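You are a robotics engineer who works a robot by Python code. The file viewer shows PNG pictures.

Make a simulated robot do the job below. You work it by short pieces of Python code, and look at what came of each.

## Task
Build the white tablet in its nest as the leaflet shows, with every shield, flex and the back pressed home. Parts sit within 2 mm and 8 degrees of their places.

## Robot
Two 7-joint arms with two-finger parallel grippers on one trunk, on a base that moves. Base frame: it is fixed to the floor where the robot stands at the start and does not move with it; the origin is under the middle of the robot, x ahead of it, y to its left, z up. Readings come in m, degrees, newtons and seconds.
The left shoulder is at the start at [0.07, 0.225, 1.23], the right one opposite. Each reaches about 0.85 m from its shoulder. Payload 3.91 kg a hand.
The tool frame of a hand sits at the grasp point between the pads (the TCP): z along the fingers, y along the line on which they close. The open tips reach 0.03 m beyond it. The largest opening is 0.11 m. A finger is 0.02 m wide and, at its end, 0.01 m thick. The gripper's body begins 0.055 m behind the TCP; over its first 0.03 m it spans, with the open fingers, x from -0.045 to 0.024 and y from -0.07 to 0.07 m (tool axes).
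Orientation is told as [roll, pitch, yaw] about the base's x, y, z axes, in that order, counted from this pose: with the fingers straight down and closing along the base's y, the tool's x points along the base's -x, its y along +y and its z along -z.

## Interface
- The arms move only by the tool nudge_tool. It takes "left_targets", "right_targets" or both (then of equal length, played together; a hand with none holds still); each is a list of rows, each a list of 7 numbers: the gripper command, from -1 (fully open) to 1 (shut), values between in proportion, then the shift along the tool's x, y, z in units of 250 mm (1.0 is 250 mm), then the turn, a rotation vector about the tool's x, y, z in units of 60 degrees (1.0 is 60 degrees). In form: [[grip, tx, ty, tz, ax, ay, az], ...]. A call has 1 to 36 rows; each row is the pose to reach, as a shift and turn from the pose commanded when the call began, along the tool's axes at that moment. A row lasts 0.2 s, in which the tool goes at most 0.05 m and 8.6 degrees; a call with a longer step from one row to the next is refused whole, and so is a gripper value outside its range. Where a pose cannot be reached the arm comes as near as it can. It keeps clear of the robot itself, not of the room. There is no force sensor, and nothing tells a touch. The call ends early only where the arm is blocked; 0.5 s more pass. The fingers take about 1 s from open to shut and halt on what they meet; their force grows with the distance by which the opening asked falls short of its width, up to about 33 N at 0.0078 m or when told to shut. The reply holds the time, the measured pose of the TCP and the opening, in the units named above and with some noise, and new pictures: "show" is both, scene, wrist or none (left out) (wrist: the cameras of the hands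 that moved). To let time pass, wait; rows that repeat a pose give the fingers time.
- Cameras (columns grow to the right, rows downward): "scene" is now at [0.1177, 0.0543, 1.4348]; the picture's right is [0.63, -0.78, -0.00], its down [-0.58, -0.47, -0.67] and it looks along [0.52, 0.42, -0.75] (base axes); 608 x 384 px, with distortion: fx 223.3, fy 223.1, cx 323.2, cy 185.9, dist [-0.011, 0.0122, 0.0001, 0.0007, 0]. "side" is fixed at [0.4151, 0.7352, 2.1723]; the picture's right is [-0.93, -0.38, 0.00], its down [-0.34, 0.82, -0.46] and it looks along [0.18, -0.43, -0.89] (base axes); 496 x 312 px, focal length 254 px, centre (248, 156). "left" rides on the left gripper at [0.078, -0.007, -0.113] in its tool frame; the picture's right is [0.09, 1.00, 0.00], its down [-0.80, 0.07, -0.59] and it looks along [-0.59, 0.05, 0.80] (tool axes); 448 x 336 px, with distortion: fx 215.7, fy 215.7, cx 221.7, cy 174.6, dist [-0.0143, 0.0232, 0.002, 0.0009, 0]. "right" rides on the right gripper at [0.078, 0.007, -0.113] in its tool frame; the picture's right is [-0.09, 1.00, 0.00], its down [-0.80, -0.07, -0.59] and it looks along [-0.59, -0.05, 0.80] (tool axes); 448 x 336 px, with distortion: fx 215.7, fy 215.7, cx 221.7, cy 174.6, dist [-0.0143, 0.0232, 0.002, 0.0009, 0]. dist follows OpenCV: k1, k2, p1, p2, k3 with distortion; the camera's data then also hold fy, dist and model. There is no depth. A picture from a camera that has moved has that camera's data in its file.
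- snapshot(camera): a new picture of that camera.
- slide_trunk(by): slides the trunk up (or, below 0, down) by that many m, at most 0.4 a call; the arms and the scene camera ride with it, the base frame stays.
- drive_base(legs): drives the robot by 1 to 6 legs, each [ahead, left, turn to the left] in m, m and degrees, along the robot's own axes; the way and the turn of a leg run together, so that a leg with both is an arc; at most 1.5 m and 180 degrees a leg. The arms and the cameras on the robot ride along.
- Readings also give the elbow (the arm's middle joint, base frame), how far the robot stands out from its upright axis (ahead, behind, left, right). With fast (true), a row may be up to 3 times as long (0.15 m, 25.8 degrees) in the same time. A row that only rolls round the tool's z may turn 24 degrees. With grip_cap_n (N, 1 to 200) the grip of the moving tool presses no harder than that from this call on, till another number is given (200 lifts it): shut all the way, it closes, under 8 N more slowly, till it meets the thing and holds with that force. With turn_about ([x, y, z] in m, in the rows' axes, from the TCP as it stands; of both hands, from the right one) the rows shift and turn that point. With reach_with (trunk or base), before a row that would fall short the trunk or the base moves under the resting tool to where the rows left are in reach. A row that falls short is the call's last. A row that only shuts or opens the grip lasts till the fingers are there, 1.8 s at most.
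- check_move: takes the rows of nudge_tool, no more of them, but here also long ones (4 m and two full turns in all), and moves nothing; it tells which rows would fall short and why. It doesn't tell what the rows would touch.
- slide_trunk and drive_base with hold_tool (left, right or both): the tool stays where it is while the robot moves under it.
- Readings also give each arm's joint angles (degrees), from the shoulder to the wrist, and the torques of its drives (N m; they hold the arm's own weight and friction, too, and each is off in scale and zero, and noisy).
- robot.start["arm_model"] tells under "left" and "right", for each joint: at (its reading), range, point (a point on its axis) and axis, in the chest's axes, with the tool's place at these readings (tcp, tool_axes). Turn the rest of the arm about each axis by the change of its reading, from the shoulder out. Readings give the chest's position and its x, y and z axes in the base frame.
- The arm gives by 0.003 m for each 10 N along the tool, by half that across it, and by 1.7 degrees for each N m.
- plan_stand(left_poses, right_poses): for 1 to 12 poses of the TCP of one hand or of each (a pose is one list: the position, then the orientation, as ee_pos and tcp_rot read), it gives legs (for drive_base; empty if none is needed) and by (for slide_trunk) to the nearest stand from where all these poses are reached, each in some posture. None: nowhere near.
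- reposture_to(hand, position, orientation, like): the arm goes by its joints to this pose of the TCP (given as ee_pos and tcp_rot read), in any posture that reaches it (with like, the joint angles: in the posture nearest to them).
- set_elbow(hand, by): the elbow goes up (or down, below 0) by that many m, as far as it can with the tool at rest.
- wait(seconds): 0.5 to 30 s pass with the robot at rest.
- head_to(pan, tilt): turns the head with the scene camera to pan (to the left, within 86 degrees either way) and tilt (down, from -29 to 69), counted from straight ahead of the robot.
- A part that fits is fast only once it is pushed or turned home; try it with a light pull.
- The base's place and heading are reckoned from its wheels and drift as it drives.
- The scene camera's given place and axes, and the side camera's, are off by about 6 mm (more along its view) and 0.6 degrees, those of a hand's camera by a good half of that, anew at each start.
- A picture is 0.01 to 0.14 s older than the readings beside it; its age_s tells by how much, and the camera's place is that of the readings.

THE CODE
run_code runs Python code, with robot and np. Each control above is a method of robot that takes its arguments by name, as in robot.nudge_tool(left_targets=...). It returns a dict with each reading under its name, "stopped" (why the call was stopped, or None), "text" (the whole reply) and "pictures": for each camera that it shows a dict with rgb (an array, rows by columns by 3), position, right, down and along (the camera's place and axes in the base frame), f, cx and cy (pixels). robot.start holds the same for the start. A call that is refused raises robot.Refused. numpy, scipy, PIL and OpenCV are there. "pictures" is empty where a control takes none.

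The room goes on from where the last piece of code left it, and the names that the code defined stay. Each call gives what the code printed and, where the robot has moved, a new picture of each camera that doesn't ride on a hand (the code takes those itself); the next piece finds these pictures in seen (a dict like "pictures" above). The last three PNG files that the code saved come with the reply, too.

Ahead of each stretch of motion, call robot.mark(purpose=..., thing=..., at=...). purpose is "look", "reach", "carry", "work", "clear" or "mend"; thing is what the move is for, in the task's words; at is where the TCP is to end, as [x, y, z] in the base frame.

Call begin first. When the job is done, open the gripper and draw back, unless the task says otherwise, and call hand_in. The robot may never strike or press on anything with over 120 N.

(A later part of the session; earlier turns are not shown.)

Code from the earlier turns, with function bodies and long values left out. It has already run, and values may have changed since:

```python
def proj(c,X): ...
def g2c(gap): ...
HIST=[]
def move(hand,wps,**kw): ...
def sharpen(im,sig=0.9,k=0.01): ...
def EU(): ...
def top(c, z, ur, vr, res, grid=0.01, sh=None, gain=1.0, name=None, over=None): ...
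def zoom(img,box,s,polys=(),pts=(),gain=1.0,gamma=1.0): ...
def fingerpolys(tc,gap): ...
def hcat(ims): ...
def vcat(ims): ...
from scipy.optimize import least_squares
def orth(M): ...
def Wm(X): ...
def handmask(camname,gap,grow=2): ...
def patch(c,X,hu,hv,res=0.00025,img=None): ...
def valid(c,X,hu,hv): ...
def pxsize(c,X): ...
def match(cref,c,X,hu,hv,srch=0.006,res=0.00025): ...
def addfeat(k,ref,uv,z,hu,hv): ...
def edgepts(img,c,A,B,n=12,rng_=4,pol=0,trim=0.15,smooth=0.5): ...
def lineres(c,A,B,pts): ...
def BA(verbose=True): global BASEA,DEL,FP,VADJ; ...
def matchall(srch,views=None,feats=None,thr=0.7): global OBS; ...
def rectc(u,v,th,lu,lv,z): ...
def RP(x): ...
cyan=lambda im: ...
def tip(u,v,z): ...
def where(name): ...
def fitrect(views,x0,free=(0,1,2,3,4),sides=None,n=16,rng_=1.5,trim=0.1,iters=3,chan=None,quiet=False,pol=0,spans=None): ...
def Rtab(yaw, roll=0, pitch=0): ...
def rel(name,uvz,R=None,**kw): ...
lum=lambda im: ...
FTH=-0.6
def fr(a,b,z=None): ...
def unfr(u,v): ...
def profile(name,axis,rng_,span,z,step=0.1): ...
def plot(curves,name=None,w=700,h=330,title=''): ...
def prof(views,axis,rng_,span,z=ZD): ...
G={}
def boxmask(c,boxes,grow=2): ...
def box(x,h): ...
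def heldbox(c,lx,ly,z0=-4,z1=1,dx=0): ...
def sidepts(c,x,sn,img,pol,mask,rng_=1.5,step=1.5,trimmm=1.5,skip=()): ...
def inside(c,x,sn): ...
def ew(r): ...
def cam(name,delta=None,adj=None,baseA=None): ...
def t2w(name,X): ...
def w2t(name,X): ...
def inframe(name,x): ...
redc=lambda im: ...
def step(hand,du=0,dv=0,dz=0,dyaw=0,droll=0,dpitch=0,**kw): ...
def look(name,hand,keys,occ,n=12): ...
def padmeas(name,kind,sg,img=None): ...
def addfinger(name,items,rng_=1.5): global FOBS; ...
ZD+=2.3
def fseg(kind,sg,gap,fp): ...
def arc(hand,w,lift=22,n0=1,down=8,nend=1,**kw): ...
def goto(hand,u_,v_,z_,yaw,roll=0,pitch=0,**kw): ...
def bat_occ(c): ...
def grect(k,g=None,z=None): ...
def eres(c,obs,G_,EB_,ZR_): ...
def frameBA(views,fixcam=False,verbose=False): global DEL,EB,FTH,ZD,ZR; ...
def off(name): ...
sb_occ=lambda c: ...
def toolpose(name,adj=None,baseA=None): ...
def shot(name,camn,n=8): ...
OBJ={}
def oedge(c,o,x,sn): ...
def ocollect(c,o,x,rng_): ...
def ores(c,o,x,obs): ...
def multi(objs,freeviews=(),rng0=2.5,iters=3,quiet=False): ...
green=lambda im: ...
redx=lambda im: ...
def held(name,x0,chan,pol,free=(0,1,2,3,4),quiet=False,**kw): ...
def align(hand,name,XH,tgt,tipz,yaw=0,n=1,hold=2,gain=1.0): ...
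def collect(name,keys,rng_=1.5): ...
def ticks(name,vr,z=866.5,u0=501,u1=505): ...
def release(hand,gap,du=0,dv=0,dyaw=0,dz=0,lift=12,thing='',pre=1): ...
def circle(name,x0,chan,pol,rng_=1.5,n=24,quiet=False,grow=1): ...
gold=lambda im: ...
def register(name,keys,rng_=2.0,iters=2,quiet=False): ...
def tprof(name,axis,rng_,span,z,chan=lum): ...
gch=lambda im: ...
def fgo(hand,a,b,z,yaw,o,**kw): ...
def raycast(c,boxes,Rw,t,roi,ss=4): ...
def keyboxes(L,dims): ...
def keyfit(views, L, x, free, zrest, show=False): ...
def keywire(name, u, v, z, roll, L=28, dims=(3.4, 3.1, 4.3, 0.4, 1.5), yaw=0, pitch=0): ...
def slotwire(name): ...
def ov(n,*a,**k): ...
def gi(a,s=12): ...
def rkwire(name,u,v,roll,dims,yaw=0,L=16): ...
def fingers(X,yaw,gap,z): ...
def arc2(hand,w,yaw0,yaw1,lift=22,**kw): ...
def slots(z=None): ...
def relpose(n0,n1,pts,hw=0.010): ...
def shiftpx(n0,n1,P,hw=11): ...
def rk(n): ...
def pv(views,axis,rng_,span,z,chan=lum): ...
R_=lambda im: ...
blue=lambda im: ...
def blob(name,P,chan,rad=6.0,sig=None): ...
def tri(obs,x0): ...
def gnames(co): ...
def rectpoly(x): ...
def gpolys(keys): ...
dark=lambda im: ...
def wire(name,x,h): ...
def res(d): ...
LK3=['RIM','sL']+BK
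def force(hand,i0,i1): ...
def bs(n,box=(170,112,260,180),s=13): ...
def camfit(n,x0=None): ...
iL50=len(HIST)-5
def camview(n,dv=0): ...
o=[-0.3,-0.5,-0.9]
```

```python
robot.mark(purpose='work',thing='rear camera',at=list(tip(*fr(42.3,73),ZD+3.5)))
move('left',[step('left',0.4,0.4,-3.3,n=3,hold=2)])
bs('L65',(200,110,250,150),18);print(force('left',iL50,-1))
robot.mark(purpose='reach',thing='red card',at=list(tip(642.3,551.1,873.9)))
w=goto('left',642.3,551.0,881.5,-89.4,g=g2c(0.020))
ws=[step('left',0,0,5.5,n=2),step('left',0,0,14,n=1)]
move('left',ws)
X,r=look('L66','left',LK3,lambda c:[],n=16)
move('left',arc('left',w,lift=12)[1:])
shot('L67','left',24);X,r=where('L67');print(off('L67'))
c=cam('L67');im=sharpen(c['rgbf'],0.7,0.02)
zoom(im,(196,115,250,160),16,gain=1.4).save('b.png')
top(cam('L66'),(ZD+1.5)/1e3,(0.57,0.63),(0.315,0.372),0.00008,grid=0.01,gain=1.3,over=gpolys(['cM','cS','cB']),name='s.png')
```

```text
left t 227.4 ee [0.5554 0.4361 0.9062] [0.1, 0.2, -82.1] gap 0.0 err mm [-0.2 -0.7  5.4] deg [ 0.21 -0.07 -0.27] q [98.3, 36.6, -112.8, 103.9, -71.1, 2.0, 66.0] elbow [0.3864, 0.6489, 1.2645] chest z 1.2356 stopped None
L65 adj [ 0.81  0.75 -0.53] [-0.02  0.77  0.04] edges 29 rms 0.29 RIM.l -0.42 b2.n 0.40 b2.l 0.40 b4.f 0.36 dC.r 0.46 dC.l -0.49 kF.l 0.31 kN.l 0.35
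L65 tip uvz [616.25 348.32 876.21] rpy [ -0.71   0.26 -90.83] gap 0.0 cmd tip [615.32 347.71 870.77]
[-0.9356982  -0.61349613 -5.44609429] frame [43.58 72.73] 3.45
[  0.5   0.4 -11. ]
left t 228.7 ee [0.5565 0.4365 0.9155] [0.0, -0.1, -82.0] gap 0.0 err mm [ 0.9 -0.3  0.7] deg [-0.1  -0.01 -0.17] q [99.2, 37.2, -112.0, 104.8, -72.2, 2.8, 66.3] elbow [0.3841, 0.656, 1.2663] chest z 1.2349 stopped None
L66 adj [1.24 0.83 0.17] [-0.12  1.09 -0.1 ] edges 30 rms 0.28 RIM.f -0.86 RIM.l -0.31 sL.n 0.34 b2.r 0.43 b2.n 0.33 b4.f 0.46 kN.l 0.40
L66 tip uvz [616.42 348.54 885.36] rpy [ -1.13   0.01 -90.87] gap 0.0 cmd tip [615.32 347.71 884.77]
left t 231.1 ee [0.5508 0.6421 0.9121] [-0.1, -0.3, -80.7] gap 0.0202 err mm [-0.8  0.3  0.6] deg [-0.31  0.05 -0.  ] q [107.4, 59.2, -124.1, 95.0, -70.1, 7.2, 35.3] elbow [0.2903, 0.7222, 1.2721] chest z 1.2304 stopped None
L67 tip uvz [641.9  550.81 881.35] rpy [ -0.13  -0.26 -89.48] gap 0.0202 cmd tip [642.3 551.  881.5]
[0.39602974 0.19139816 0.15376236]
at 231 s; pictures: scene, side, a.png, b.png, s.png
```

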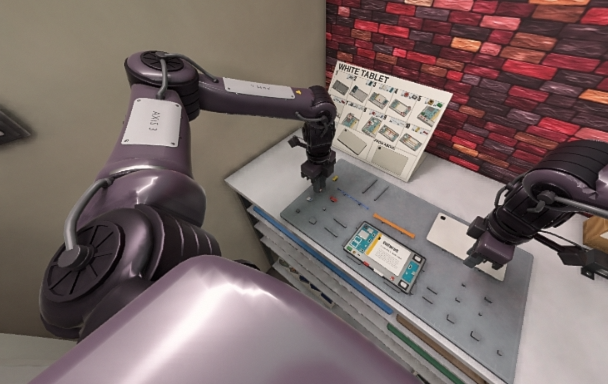

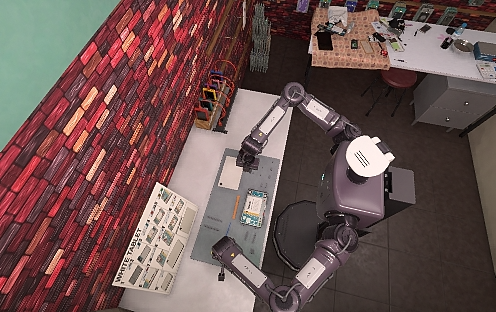

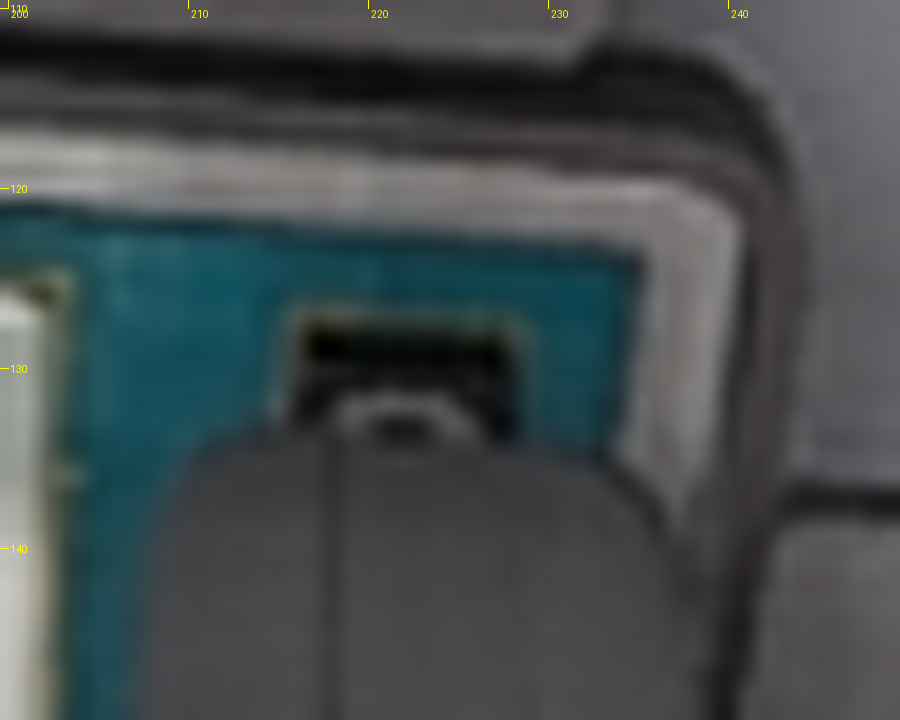

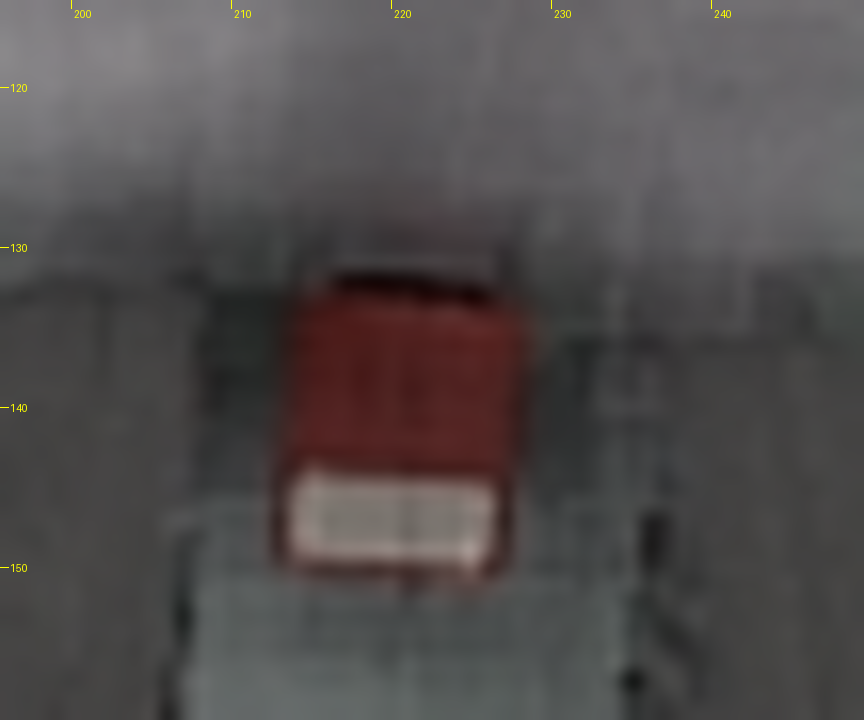

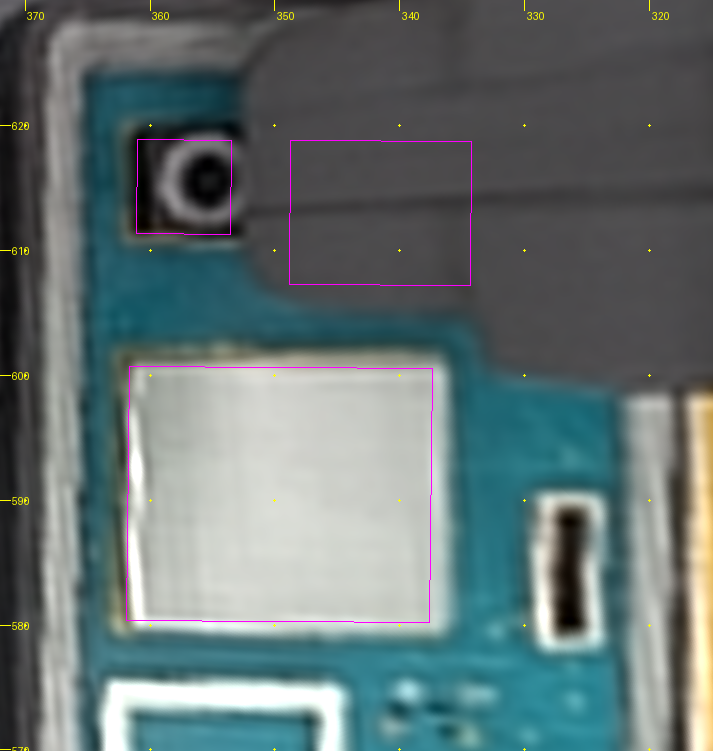

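```python
redn=lambda im:im[...,0]-0.5*(im[...,1]+im[...,2])
OBJ['rc']=dict(x=np.array([642.1,550.9,.5,11,15,875.2,0.8]),chan=redn,pol=1,trim=1.5,sides=['far','near','left'])
multi({'rc':(['L67'],(0,1,2,3))})
OBJ['rs']=dict(x=np.array([642.1,546.3,.5,9.5,4.4,875.2]),chan=lambda im:im[...,1],pol=1,trim=1.0)
multi({'rs':(['L67'],(0,1,2,3,4))})
x1=OBJ['rs']['x'].copy()
multi({'rs':(['L67','L26','L27','L28','L29','L30','L39','L40'],(0,1,2,3,4,5))})
OBJ['ws']=dict(x=np.array([592,547,1.5,10.5,4.4,875.2]),chan=lambda im:im[...,0],pol=-1,trim=1.0)
multi({'ws':(['L67','L26','L27','L28','L29','L30','L39','L40','L34','L35'],(0,1,2,3,4,5))})
```

```text
rc [640.98, 549.89, 0.39, 11.46, 15.0, 875.2, 0.8] L67[f0.14 n0.18 l-0.00]
rs [640.96, 545.85, 1.91, 9.47, 4.45, 875.2] L67[f-0.02 r-0.01 n-0.01 l-0.01]
rs [641.81, 546.75, 1.06, 9.62, 4.63, 875.67] L67[f1.24 r-0.56 n-1.03 l0.81] L26[f-0.68 r0.26 n0.89 l-0.19] L27[f-0.16 r0.18 n0.45 l-0.10] L28[f0.52 r0.35 n-0.63 l-0.40] L29[f-0.70 r-0.04 n0.61 l-0.06] L30[f0.62 r-0.18 n-0.74 l0.13] L39[f-0.69 r0.26 n0.76 l-0.33] L40[f0.18 r-0.49 n-0.25 l0.56]
ws [591.91, 546.88, 1.09, 9.85, 4.2, 875.1] L67[f1.51 r-0.51 n-1.04 l0.89] L26[f-0.43 r0.49 n1.11 l-0.23] L27[f0.13 r0.44 n0.53 l-0.13] L28[f0.27 r0.71 n0.00 l-0.61] L29[f-0.99 r0.20 n1.22 l-0.21] L30[f0.67 r0.01 n-0.66 l-0.08] L39[f-1.35 r0.51 n1.39 l-0.59] L40[f0.08 r-0.36 n-0.07 l0.31] L34[f-0.08 r-0.44 n-0.14 l0.38] L35[f-0.01 r-0.61 n-0.36 l0.44]
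at 231 s; pictures: none, as the robot has not moved
```

```python
move('left',[step('left',-0.8,-0.7,-7.9,0.4,n=2,hold=1)])
shot('L68','left',24);X,r=where('L68');print(off('L68'))
def camshift(a,b,pts):
    obs=[(p,shiftpx(a,b,p)) for p in pts];obs=[(p,o) for p,o in obs if o is not None and o[2]>.9];c1=cam(b)
    def res(d):
        cc=dict(c1);cc['position']=c1['position']+Wm(d/1e3);return np.concatenate([proj(cc,Wm(np.array([p])/1e3))[0]-o[0] for p,o in obs])
    s=least_squares(res,np.zeros(3));print('camera shift vs reading',s.x.round(2),'rms',np.sqrt((s.fun**2).mean()).round(2),len(obs));return s.x
camshift('L67','L68',[[592,551,875],[642,547,875],[537,551,874.4],[716,541,876],[592,491,874.4],[638,491,876]])
RS=held('L68',[0,-4.3,0,9.5,4.5,1.4],lambda im:im[...,1],1,free=(0,1,2,3,4),trim=1.0)
```

```text
left t 231.9 ee [0.5512 0.6411 0.9028] [0.3, -0.1, -80.3] gap 0.0202 err mm [ 0.3  0.1 -0.8] deg [-0.05 -0.31  0.  ] q [106.4, 59.3, -124.2, 95.4, -68.9, 6.1, 36.2] elbow [0.2888, 0.7211, 1.2699] chest z 1.2304 stopped None
L68 tip uvz [641.44 550.65 872.95] rpy [  0.3   -0.11 -89.03] gap 0.0202 cmd tip [641.5 550.3 873.6]
[ 0.0625578  -0.34628975  0.64567768]
camera shift vs reading [-0.83 -0.44  0.7 ] rms 0.17 4
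_ [0.32, -4.6, -0.06, 9.31, 4.34, 1.4] T:L68[f0.00 r0.02 n-0.01 l0.00]
at 232 s; pictures: scene, side
```

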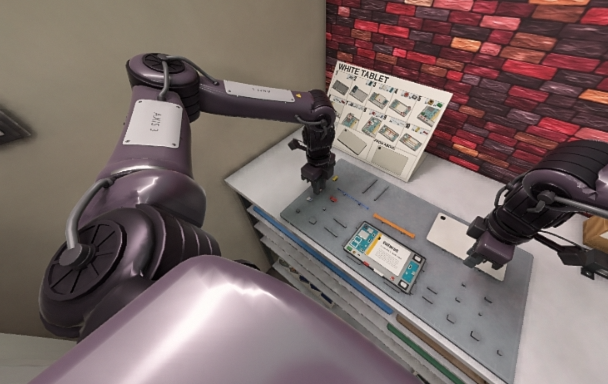

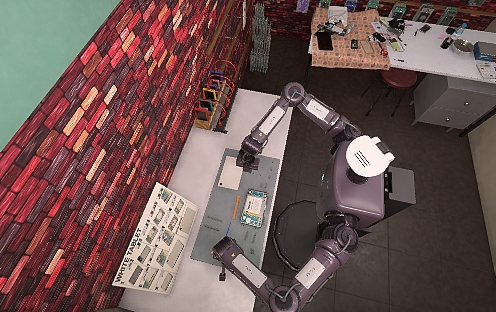

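```python
move('left',[step('left',0.2,0,0.3,g=1.0,gnow=True),dict(g=1.0,hold=2)],grip_cap_n=6)
shot('L69','left',16);X,r=where('L69')
RS=held('L69',[0,-4.6,0,9.4,4.4,1.6],lambda im:im[...,1],1,free=(0,1,2,3,4),trim=1.0)
RC_=held('L69',[0,-0.5,0,11,15,1.6,.8],redn,1,free=(1,2,4),trim=1.5,sides=['left','right'])
c=cam('L69');im=sharpen(c['rgbf'],0.7,0.02)
zoom(im,(200,125,245,165),16,gain=1.6).save('b.png')
```

```text
left t 234.1 ee [0.5509 0.6411 0.9038] [-0.2, -0.1, -80.3] gap 0.01 err mm [-0.2  0.1 -0.1] deg [-0.13  0.18 -0.  ] q [106.3, 59.0, -124.1, 94.9, -69.3, 6.6, 36.0] elbow [0.2912, 0.7208, 1.2698] chest z 1.2304 stopped None
L69 tip uvz [641.62 550.82 873.93] rpy [ -0.2   -0.12 -89.03] gap 0.01 cmd tip [641.7 550.3 873.9]
_ [0.0, -4.65, 4.32, 9.4, 4.08, 1.6] T:L69[r0.00 l0.01]
_ [0.0, -0.82, 2.33, 11.0, 15.16, 1.6, 0.8] T:L69[l-0.00 r0.01]
at 234 s; pictures: scene, side, b.png
```

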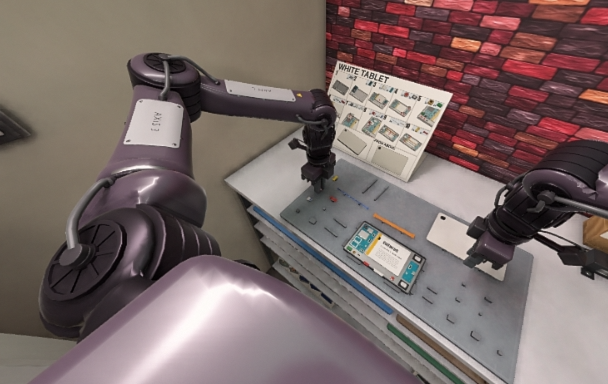

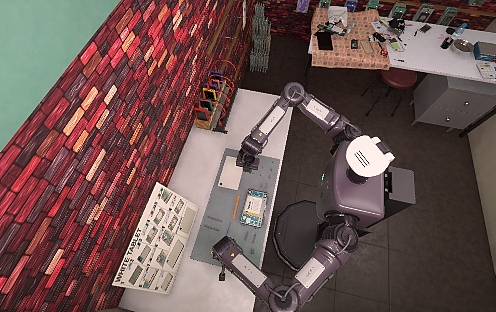

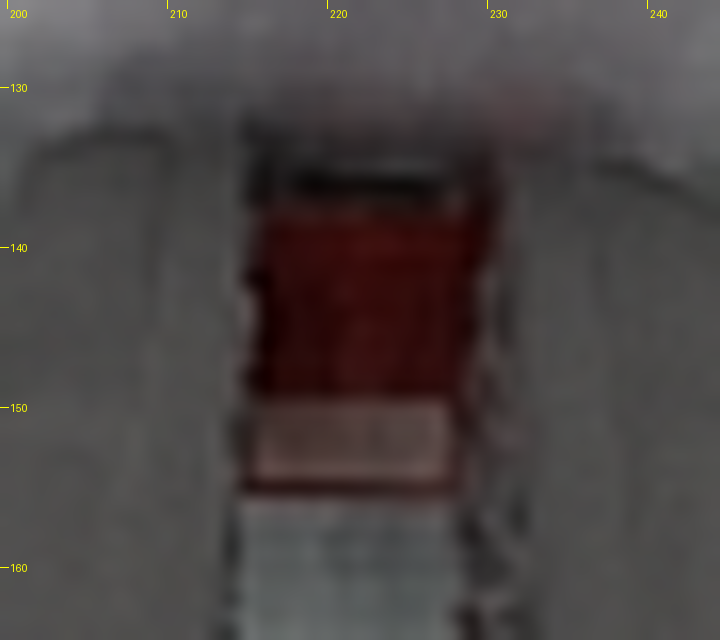

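```python
robot.mark(purpose='carry',thing='red card',at=list(tip(*fr(*G['kF'][:2]),ZD+1.8)))
t=fr(*G['kF'][:2]);w=goto('left',t[0]-0.3,t[1]+0.5-0.3,ZD+5.0-0.5,-90+FTH,0,-2)
move('left',arc('left',w,lift=20))
LK4=['RIM','B','sL','b1','b2','bCo','b4','dC','kN','kF']
def cardlook(n,key):
    X,r=look(n,'left',LK4,lambda c:[heldbox(c,13,17,-4,1)],n=24);print(off(n).round(2),'frame',(unfr(*X[:2])-G[key][:2]).round(2),round(X[2]-ZD,2))
    return X,r
X,r=cardlook('L70','kF')
RS=held('L70',[0,-4.6,3,9.4,4.2,1.9],lambda im:im[...,1],1,free=(1,2,4),trim=1.0,sides=['left','right'])
c=cam('L70');im=sharpen(c['rgbf'],0.7,0.02)
XC=np.array([0,-.5,0,11,15,1.9])
hcat([zoom(im,(180,115,265,175),9,gain=1.4),top(c,(ZD+.4)/1e3,(0.545,0.585),(0.335,0.370),0.00007,grid=0.005,gain=1.4,over=gpolys(['kF','kN'])+[t2w('L70',RP(XC)*1e3)/1e3])]).save('a.png')
```

```text
left t 236.5 ee [0.506  0.4349 0.9068] [1.9, -0.1, -81.7] gap 0.01 err mm [ 0.2 -0.6 -0.4] deg [-0.13  0.08  0.13] q [101.0, 41.9, -115.3, 117.3, -69.7, -2.7, 73.4] elbow [0.3677, 0.671, 1.2714] chest z 1.2326 stopped None
L70 adj [0.6  0.74 0.18] [-0.94  0.32 -0.09] edges 12 rms 0.42 B.l -0.42 sL.l -0.36 bCo.f 0.91 kN.n -0.42 kN.l 0.46 kF.l 0.39
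L70 tip uvz [566.98 354.26 877.36] rpy [  1.42  -1.03 -90.54] gap 0.01 cmd tip [566.94 353.98 877.27]
[-0.04 -0.28 -0.09] frame [-0.27  0.47] 4.59
_ [0.0, -4.6, 3.14, 9.4, 4.5, 1.9] T:L70[l0.01 r0.02]
at 237 s; pictures: scene, side, a.png
```

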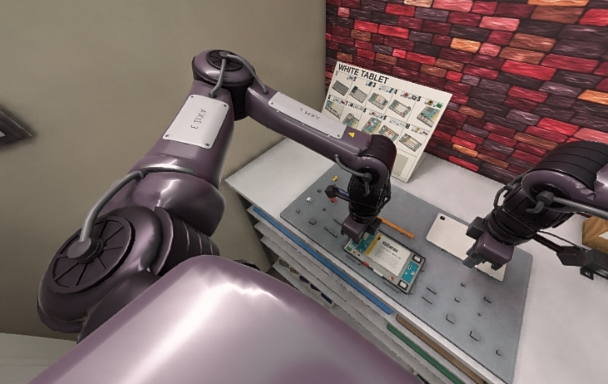

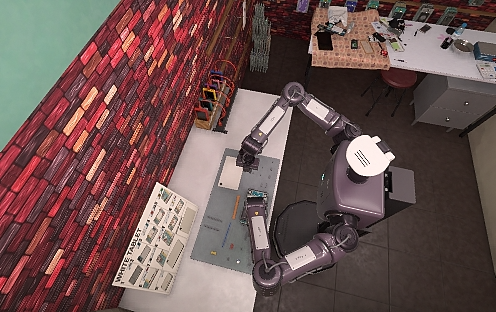

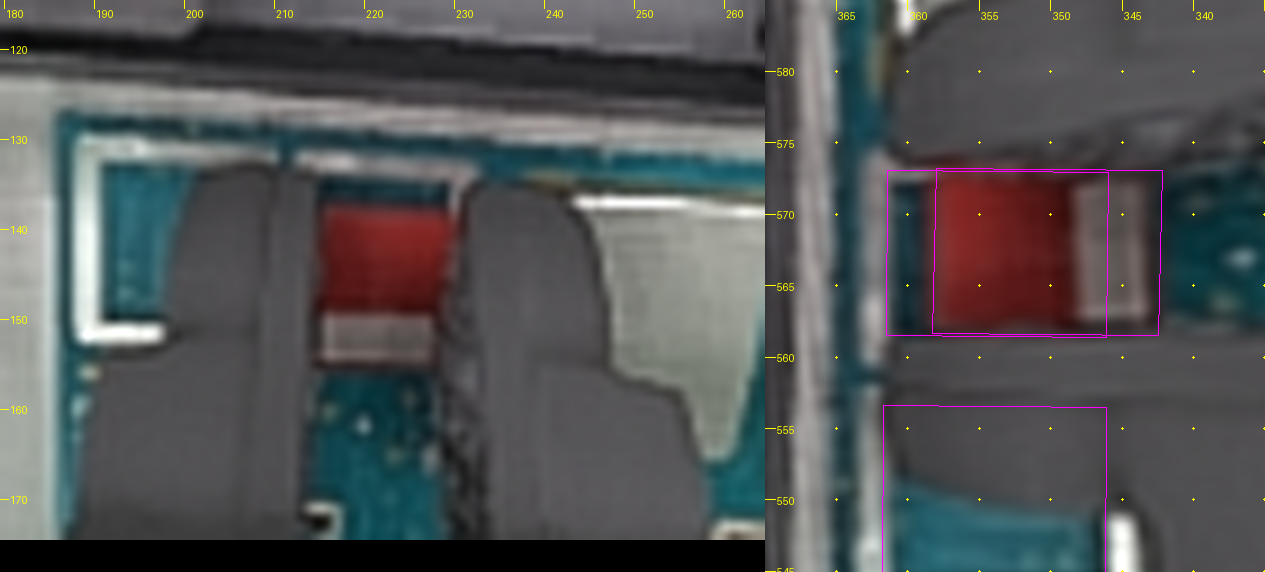

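```python
i0=len(HIST)-1
move('left',[step('left',-0.1,0,-3.2,n=2,hold=1)])
X,r=cardlook('L71','kF');print(force('left',i0,-1))
def cardpic(n,XC,u0=0.545):
    c=cam(n);im=sharpen(c['rgbf'],0.7,0.02)
    hcat([zoom(im,(195,120,250,170),12,gain=1.5),top(c,(ZD+.4)/1e3,(u0,u0+.035),(0.338,0.368),0.00005,grid=0.005,gain=1.5,over=gpolys(['kF','kN'])+([t2w(n,RP(XC)*1e3)/1e3] if XC is not None else []))]).save('a.png')
cardpic('L71',XC)
```

```text
left t 237.5 ee [0.5064 0.4356 0.9048] [1.9, -0.2, -81.7] gap 0.01 err mm [0.7 0.1 0.8] deg [-0.23  0.07  0.13] q [100.6, 41.9, -115.4, 117.1, -69.4, -3.1, 73.2] elbow [0.3646, 0.6719, 1.267] chest z 1.2326 stopped None
L71 adj [-0.47  0.41 -0.19] [-0.94  0.07 -0.12] edges 11 rms 0.28 B.l -0.35 sL.r -0.30 bCo.f 1.66 kN.n -0.45 kN.l 0.46
L71 tip uvz [566.87 354.28 874.44] rpy [  1.58  -1.07 -90.57] gap 0.01 cmd tip [566.84 353.98 874.07]
[-0.02 -0.3  -0.37] frame [-0.38  0.5 ] 1.67
[ 0.2 -0.9 -1.8]
at 238 s; pictures: scene, side, a.png
```

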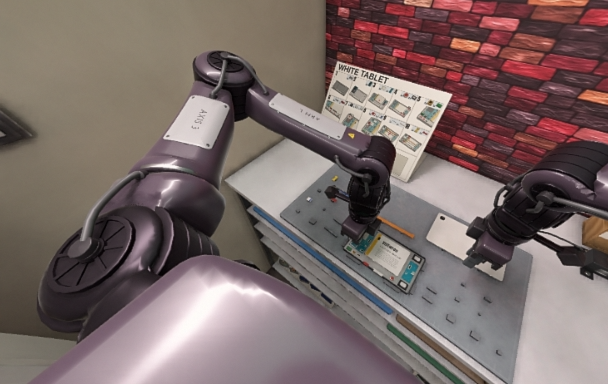

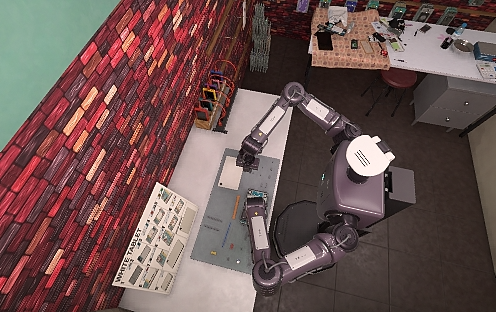

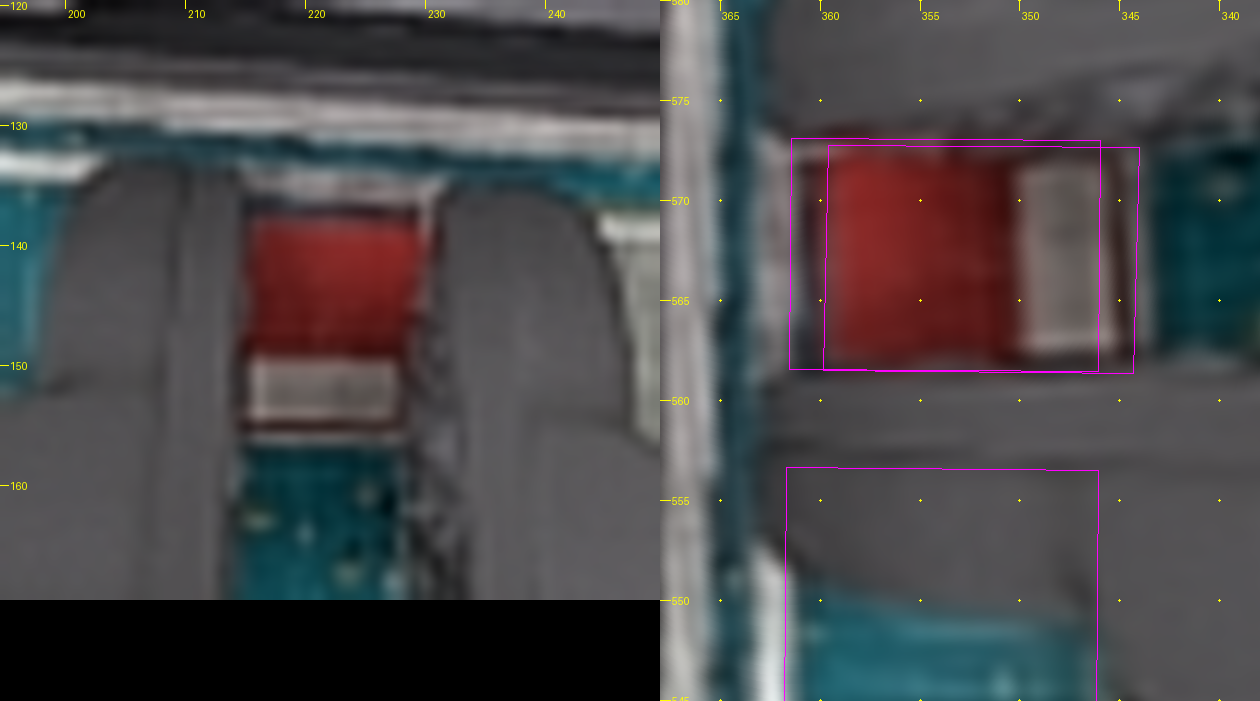

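```python
robot.mark(purpose='clear',thing='red card',at=list(tip(*fr(*G['kF'][:2]),ZD+1.9)))
w=step('left',0,-0.2,0.2)
move('left',[dict(w,n=1),dict(w,g=g2c(0.0145),gnow=True,hold=3)])
X,r=cardlook('L72','kF');print(force('left',i0,-1))
cardpic('L72',None,0.549)
```

```text
left t 238.8 ee [0.5067 0.4353 0.9051] [2.1, 0.1, -81.6] gap 0.014 err mm [0.9 0.  0.9] deg [ 0.09 -0.09  0.23] q [100.6, 41.6, -115.4, 117.2, -69.6, -3.5, 73.6] elbow [0.3667, 0.6679, 1.2648] chest z 1.2326 stopped None
L72 adj [-0.28  0.56 -0.16] [-0.23  0.55 -0.09] edges 12 rms 0.36 B.l -0.65 sL.r -0.32 bCo.f 0.88 bCo.n -0.76 kN.n -0.40
L72 tip uvz [567.45 354.23 874.95] rpy [  1.6   -0.04 -90.51] gap 0.014 cmd tip [566.84 353.78 874.27]
[-0.61 -0.45 -0.68] frame [0.2  0.46] 2.18
[ 0.2 -0.4 -0.5]
at 239 s; pictures: scene, side, a.png
```

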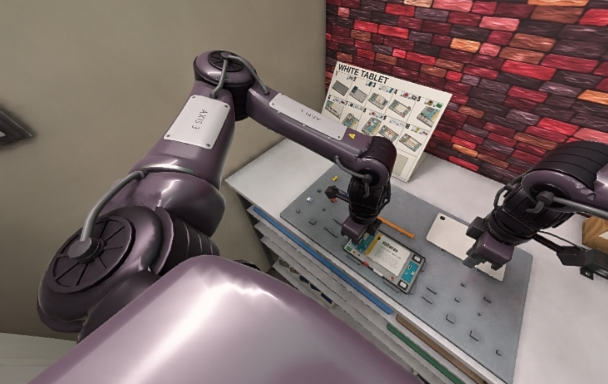

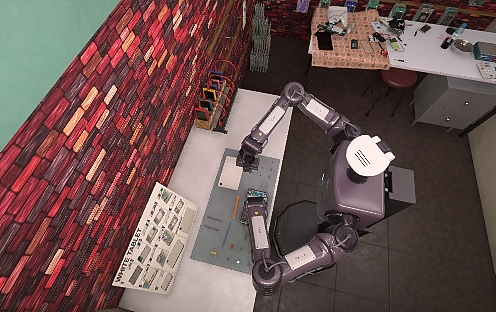

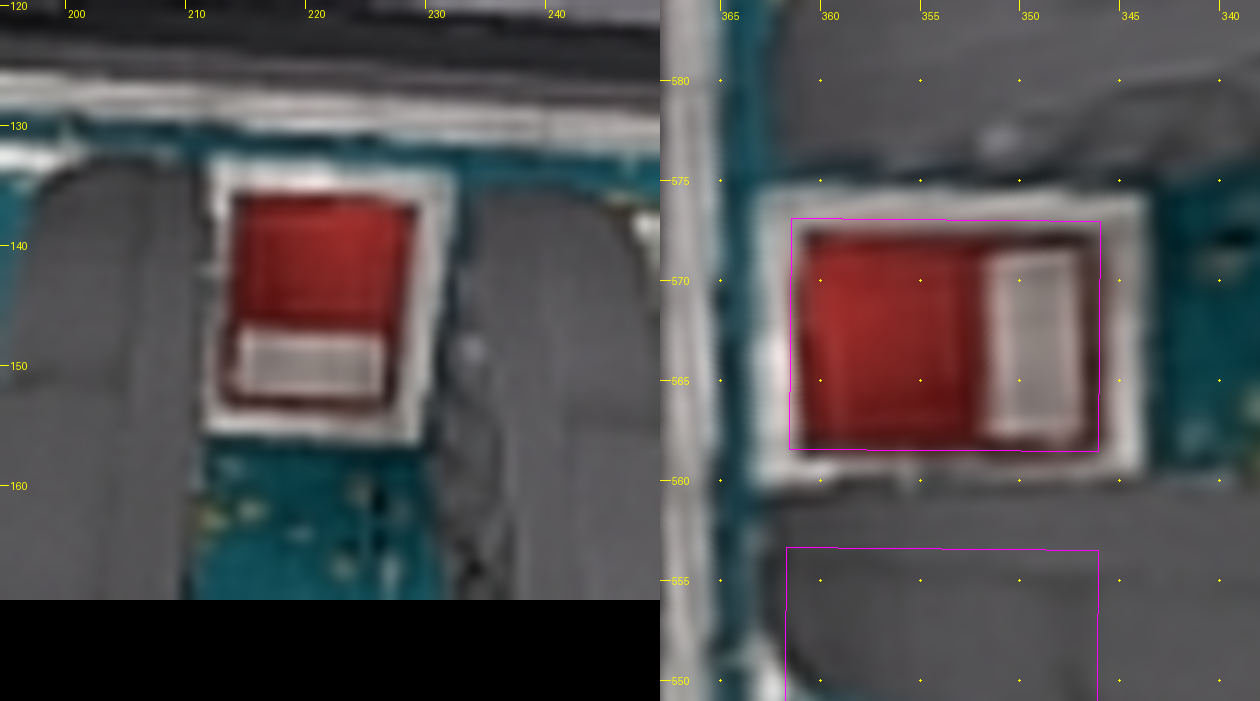

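```python
robot.mark(purpose='reach',thing='white card',at=list(tip(592,551.1,873.9)))
w=goto('left',591.8,550.8,881.0,-88.7,g=g2c(0.021))
move('left',arc('left',w,lift=20,n0=2))
shot('L73','left',24);X,r=where('L73');print(off('L73'))
OBJ['wc']=dict(x=np.array([592,551,1.3,12.3,15,875.2,0.8]),chan=redc,pol=1,trim=1.5)
multi({'wc':(['L73'],(0,1,2,3,4))})
OBJ['ws']['x']=np.array([592,547,1.3,10,4.3,875.2]);multi({'ws':(['L73'],(0,1,2,3,4))})
c=cam('L73');im=sharpen(c['rgbf'],0.7,0.02)
zoom(im,(196,115,250,160),16,gain=1.4).save('b.png')
```

```text
left t 241.4 ee [0.5014 0.6342 0.9096] [-0.1, -0.1, -80.1] gap 0.0212 err mm [-0.3  0.2 -1.4] deg [-0.12  0.08 -0.1 ] q [105.0, 68.6, -120.5, 106.1, -72.6, 0.6, 37.7] elbow [0.2451, 0.7403, 1.2591] chest z 1.2401 stopped None
L73 tip uvz [591.11 551.25 880.26] rpy [ -0.09  -0.1  -88.77] gap 0.0212 cmd tip [591.8 550.8 881. ]
[ 0.69120078 -0.44561568  0.73505878]
wc [591.81, 550.59, 1.11, 12.23, 15.07, 875.2, 0.8] L73[f0.02 r0.01 n-0.00 l0.00]
ws [591.84, 546.88, 0.55, 9.49, 4.03, 875.2] L73[f-0.00 r0.01 n-0.01 l-0.03]
at 241 s; pictures: scene, side, b.png
```

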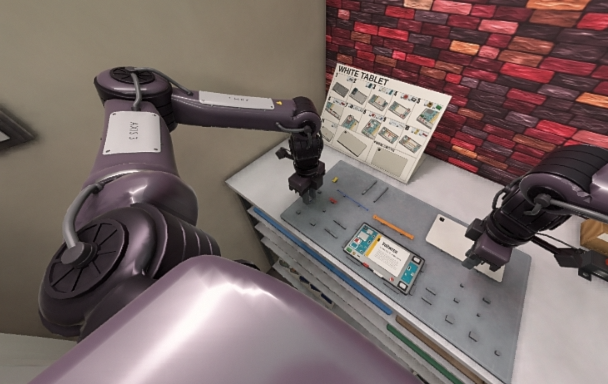

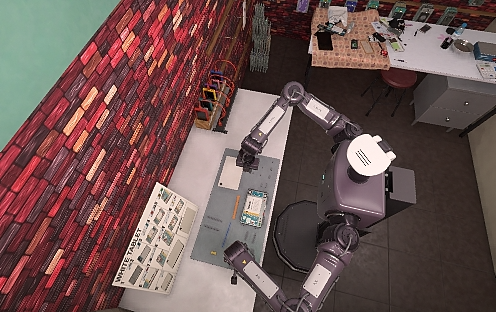

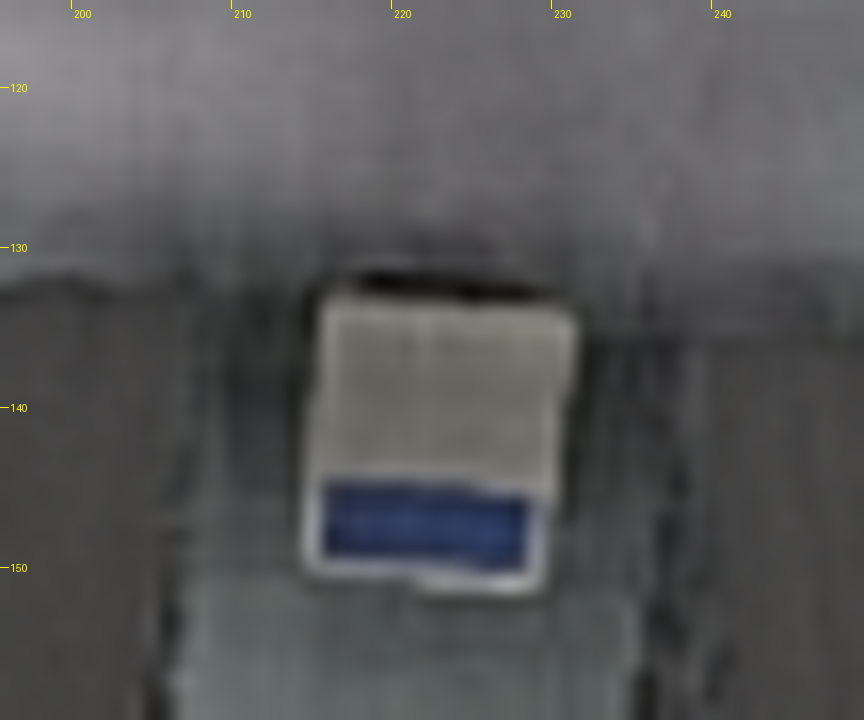

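```python
move('left',[step('left',0.5,-0.4,-7.2,0,n=2,hold=1)])
shot('L74','left',16);X,r=where('L74')
camshift('L73','L74',[[592,547,875],[642,551,874.4],[537,551,874.4],[716,541,876],[536,491,874.4],[638,491,876]])
WS=held('L74',[0,-4.0,0,9.5,4.1,1.4],redc,-1,free=(0,1,2,3,4),trim=1.0)
move('left',[dict(g=1.0)],grip_cap_n=6)
shot('L75','left',16);X,r=where('L75')
WS=held('L75',[0,-4.0,0,9.5,4.1,1.5],redc,-1,free=(0,1,2,3,4),trim=1.0)
WC=held('L75',[0,-0.3,0,12.3,15,1.5,.8],redc,1,free=(1,2,4),trim=1.5,sides=['left','right'])
c=cam('L75');im=sharpen(c['rgbf'],0.7,0.02)
zoom(im,(200,125,245,165),16,gain=1.6).save('b.png')
```

```text
left t 242.1 ee [0.5025 0.6337 0.9041] [-0.1, 0.0, -80.1] gap 0.0212 err mm [0.3 0.  0.3] deg [-0.02  0.1  -0.1 ] q [103.9, 68.0, -120.6, 105.4, -71.5, 0.3, 37.7] elbow [0.2486, 0.7375, 1.2588] chest z 1.24 stopped None
L74 tip uvz [592.79 550.42 873.97] rpy [ -0.07  -0.02 -88.85] gap 0.0212 cmd tip [592.3 550.4 873.8]
camera shift vs reading [-0.6   0.33  0.62] rms 1.36 5
_ [-0.58, -4.18, 0.16, 9.84, 4.0, 1.4] T:L74[f-0.01 r-0.00 n-0.01 l-0.01]
left t 243.7 ee [0.5026 0.6338 0.904 ] [-0.1, -0.1, -80.1] gap 0.0106 err mm [0.4 0.1 0.2] deg [-0.12  0.08 -0.1 ] q [103.9, 68.0, -120.6, 105.3, -71.5, 0.3, 37.6] elbow [0.25, 0.7381, 1.2597] chest z 1.2401 stopped None
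L75 tip uvz [592.92 550.46 873.89] rpy [ -0.05  -0.08 -88.86] gap 0.0106 cmd tip [592.3 550.4 873.8]
_ [-0.32, -5.6, -12.17, 9.5, 4.16, 1.5] T:L75[r0.01 l-0.01]
_ [0.0, -1.73, -9.74, 12.3, 15.53, 1.5, 0.8] T:L75[l0.01 r-0.02]
at 244 s; pictures: scene, side, b.png
```

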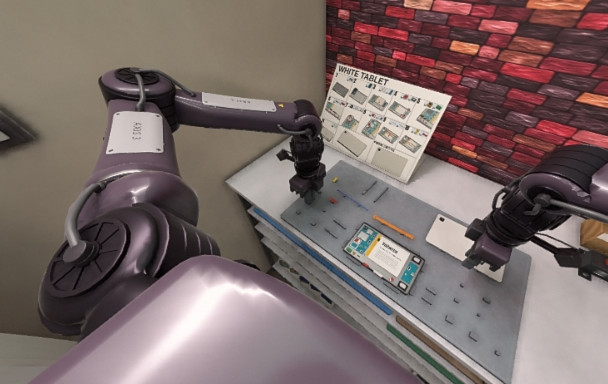

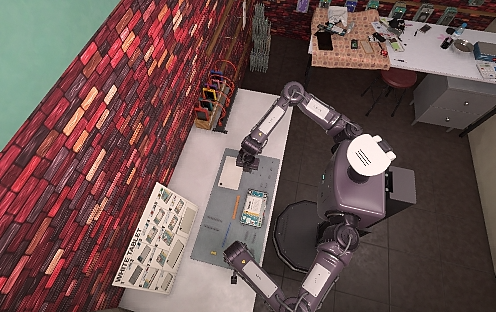

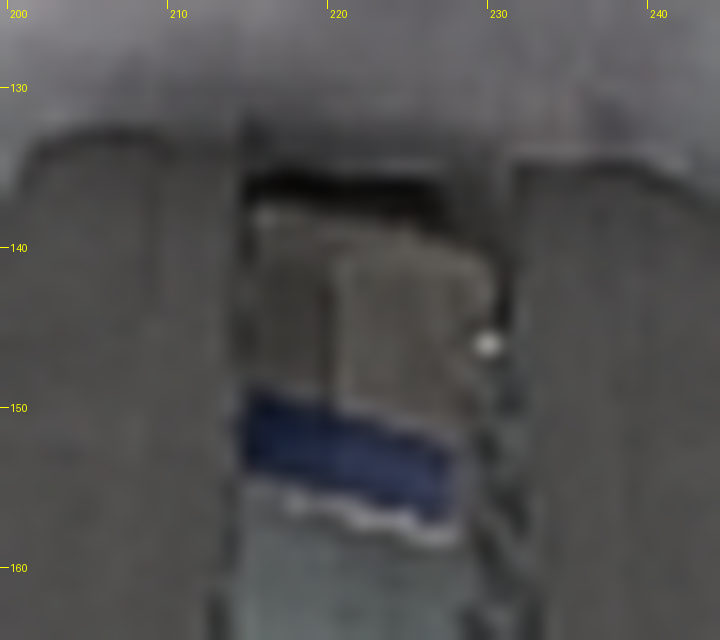

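```python
robot.mark(purpose='carry',thing='white card',at=list(tip(*fr(*G['kN'][:2]),ZD+0.9)))
t=fr(G['kN'][0]-0.25,G['kN'][1]+0.47);w=goto('left',t[0]-0.3,t[1]-0.6,ZD+4.3-0.4,-90+FTH)
move('left',arc('left',w,lift=20))
LK4=['RIM','B','sL','b1','b2','b4','dC','kN','J','X']
X,r=cardlook('L76','kN')
WS=held('L76',[0,-5.6,-12,9.5,4.1,1.5],redc,-1,free=(1,2,4),trim=1.0,sides=['left','right'])
XC=np.array([0,-.47,0,11.6,15,3.8])
def cardpic(n,XC,u0=0.545):
    c=cam(n);im=sharpen(c['rgbf'],0.7,0.02)
    hcat([zoom(im,(180,120,250,170),11,gain=1.5),top(c,(ZD+.4)/1e3,(u0,u0+.045),(0.338,0.368),0.00006,grid=0.005,gain=1.5,over=gpolys(['kF','kN','J'])+([t2w(n,RP(XC)*1e3)/1e3] if XC is not None else []))]).save('a.png')
cardpic('L76',XC,0.520)
```

```text
left t 246.6 ee [0.4897 0.4331 0.9077] [0.0, 0.2, -81.9] gap 0.0106 err mm [-0.1  0.2  1. ] deg [ 0.2   0.03 -0.07] q [98.9, 42.6, -113.2, 118.8, -71.9, -2.6, 74.3] elbow [0.3658, 0.6718, 1.2672] chest z 1.2353 stopped None
L76 adj [-0.14 -0.31  0.41] [-0.36  0.04  0.4 ] edges 14 rms 0.70 B.f 1.25 B.l -0.82 b1.f 0.60 b1.l 0.68 b4.f 1.12 b4.l 0.69 kN.l 0.72
L76 tip uvz [549.51 353.82 878.36] rpy [ -0.16  -0.19 -90.21] gap 0.0106 cmd tip [549.68 353.79 876.67]
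[ 0.17 -0.02 -1.7 ] frame [-0.71 -0.11] 5.6
_ [0.0, -5.6, -13.1, 9.5, 3.84, 1.5] T:L76[l-0.02 r-0.00]
at 247 s; pictures: scene, side, a.png
```

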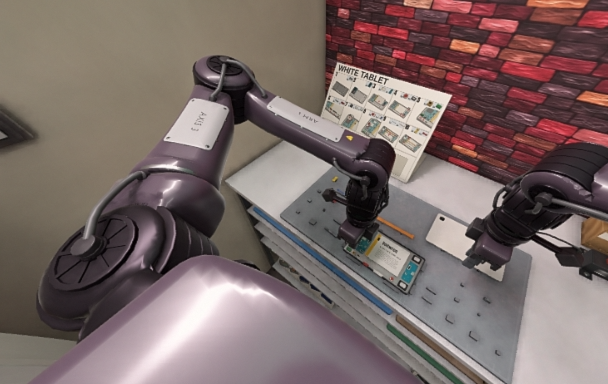

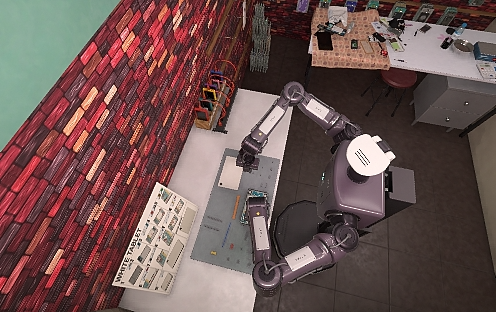

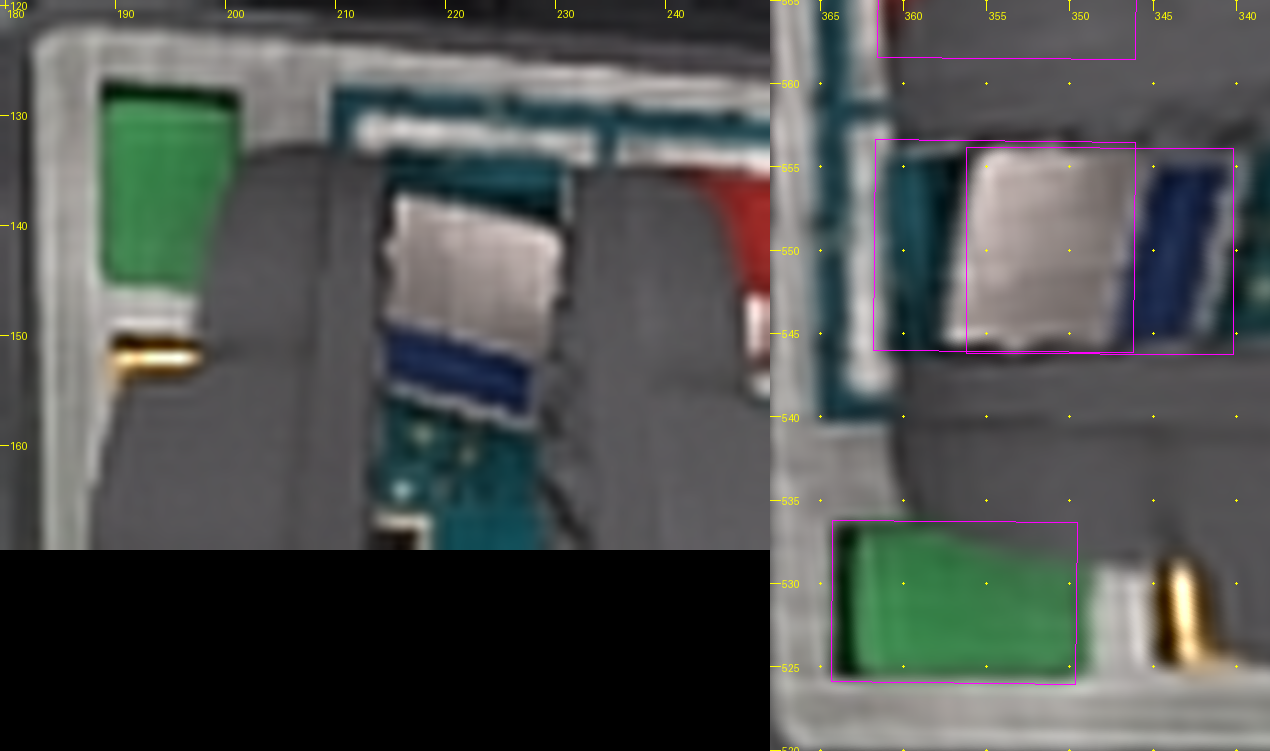

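```python
i0=len(HIST)-1
move('left',[step('left',-0.1,0,-4.0,-0.2,n=2,hold=1)])
LK4=['RIM','sL','b1','b2','dC','kN','J']
X,r=cardlook('L77','kN');print(force('left',i0,-1))
cardpic('L77',XC,0.520)
```

```text
left t 247.2 ee [0.4902 0.4319 0.9041] [0.0, 0.1, -81.9] gap 0.0106 err mm [ 0.5 -1.   1.4] deg [0.1  0.01 0.13] q [98.3, 42.5, -113.5, 118.5, -71.5, -3.2, 74.1] elbow [0.3662, 0.6717, 1.2603] chest z 1.2353 stopped None
L77 adj [-0.49  0.85 -0.08] [-0.02  0.13  0.38] edges 9 rms 0.16 b1.f 0.62 b1.l 0.40
L77 tip uvz [549.77 353.6  874.25] rpy [ -0.17   0.1  -90.25] gap 0.0106 cmd tip [549.58 353.79 872.67]
[-0.19  0.19 -1.59] frame [-0.45 -0.32] 1.49
[ 0.1 -0.7 -2.3]
at 247 s; pictures: scene, side, a.png
```

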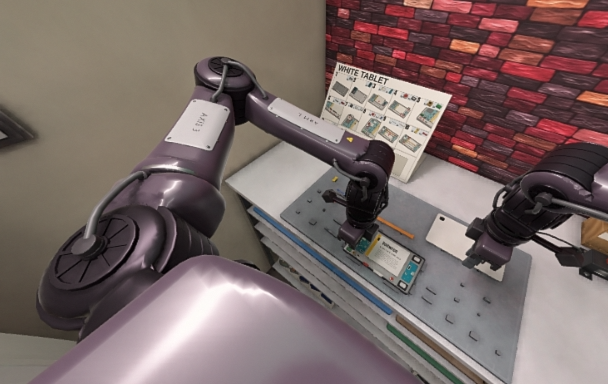

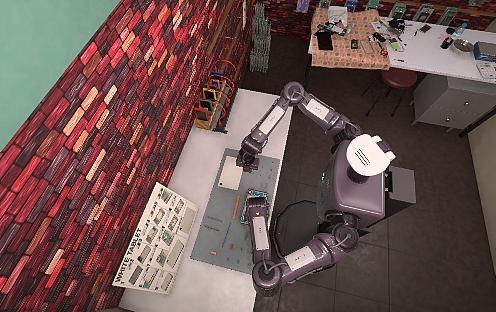

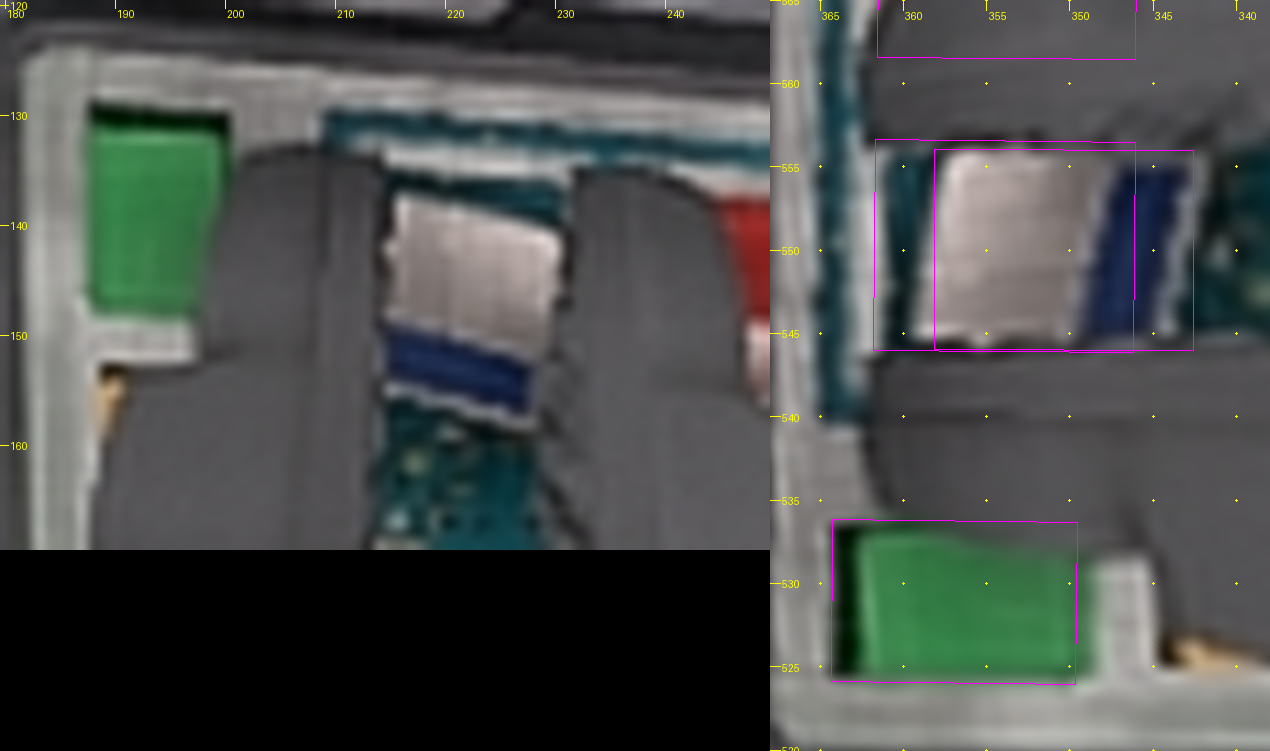

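```python
robot.mark(purpose='clear',thing='white card',at=list(tip(*fr(*G['kN'][:2]),ZD+1.2)))
w=step('left',0,0.35,0)
move('left',[dict(w,n=1),dict(w,g=g2c(0.0145),gnow=True,hold=3)])
X,r=cardlook('L78','kN');print(force('left',i0,-1))
cardpic('L78',None,0.520)
```

```text
left t 248.5 ee [0.4899 0.4324 0.9038] [0.0, 0.1, -81.9] gap 0.0145 err mm [ 0.2 -0.8  1.1] deg [0.1  0.01 0.13] q [98.3, 42.6, -113.5, 118.5, -71.4, -3.2, 73.9] elbow [0.3662, 0.6717, 1.2603] chest z 1.2353 stopped None
L78 adj [ 1.02  0.44 -0.67] [0.01 0.05 0.16] edges 9 rms 0.32 b1.n 0.36 b1.l 0.57
L78 tip uvz [550.6  353.7  873.37] rpy [ -0.05   0.07 -90.5 ] gap 0.0145 cmd tip [549.58 354.14 872.67]
[-1.02  0.44 -0.7 ] frame [ 0.38 -0.22] 0.6
[-0.6  0.5 -1.4]
at 249 s; pictures: scene, side, a.png
```

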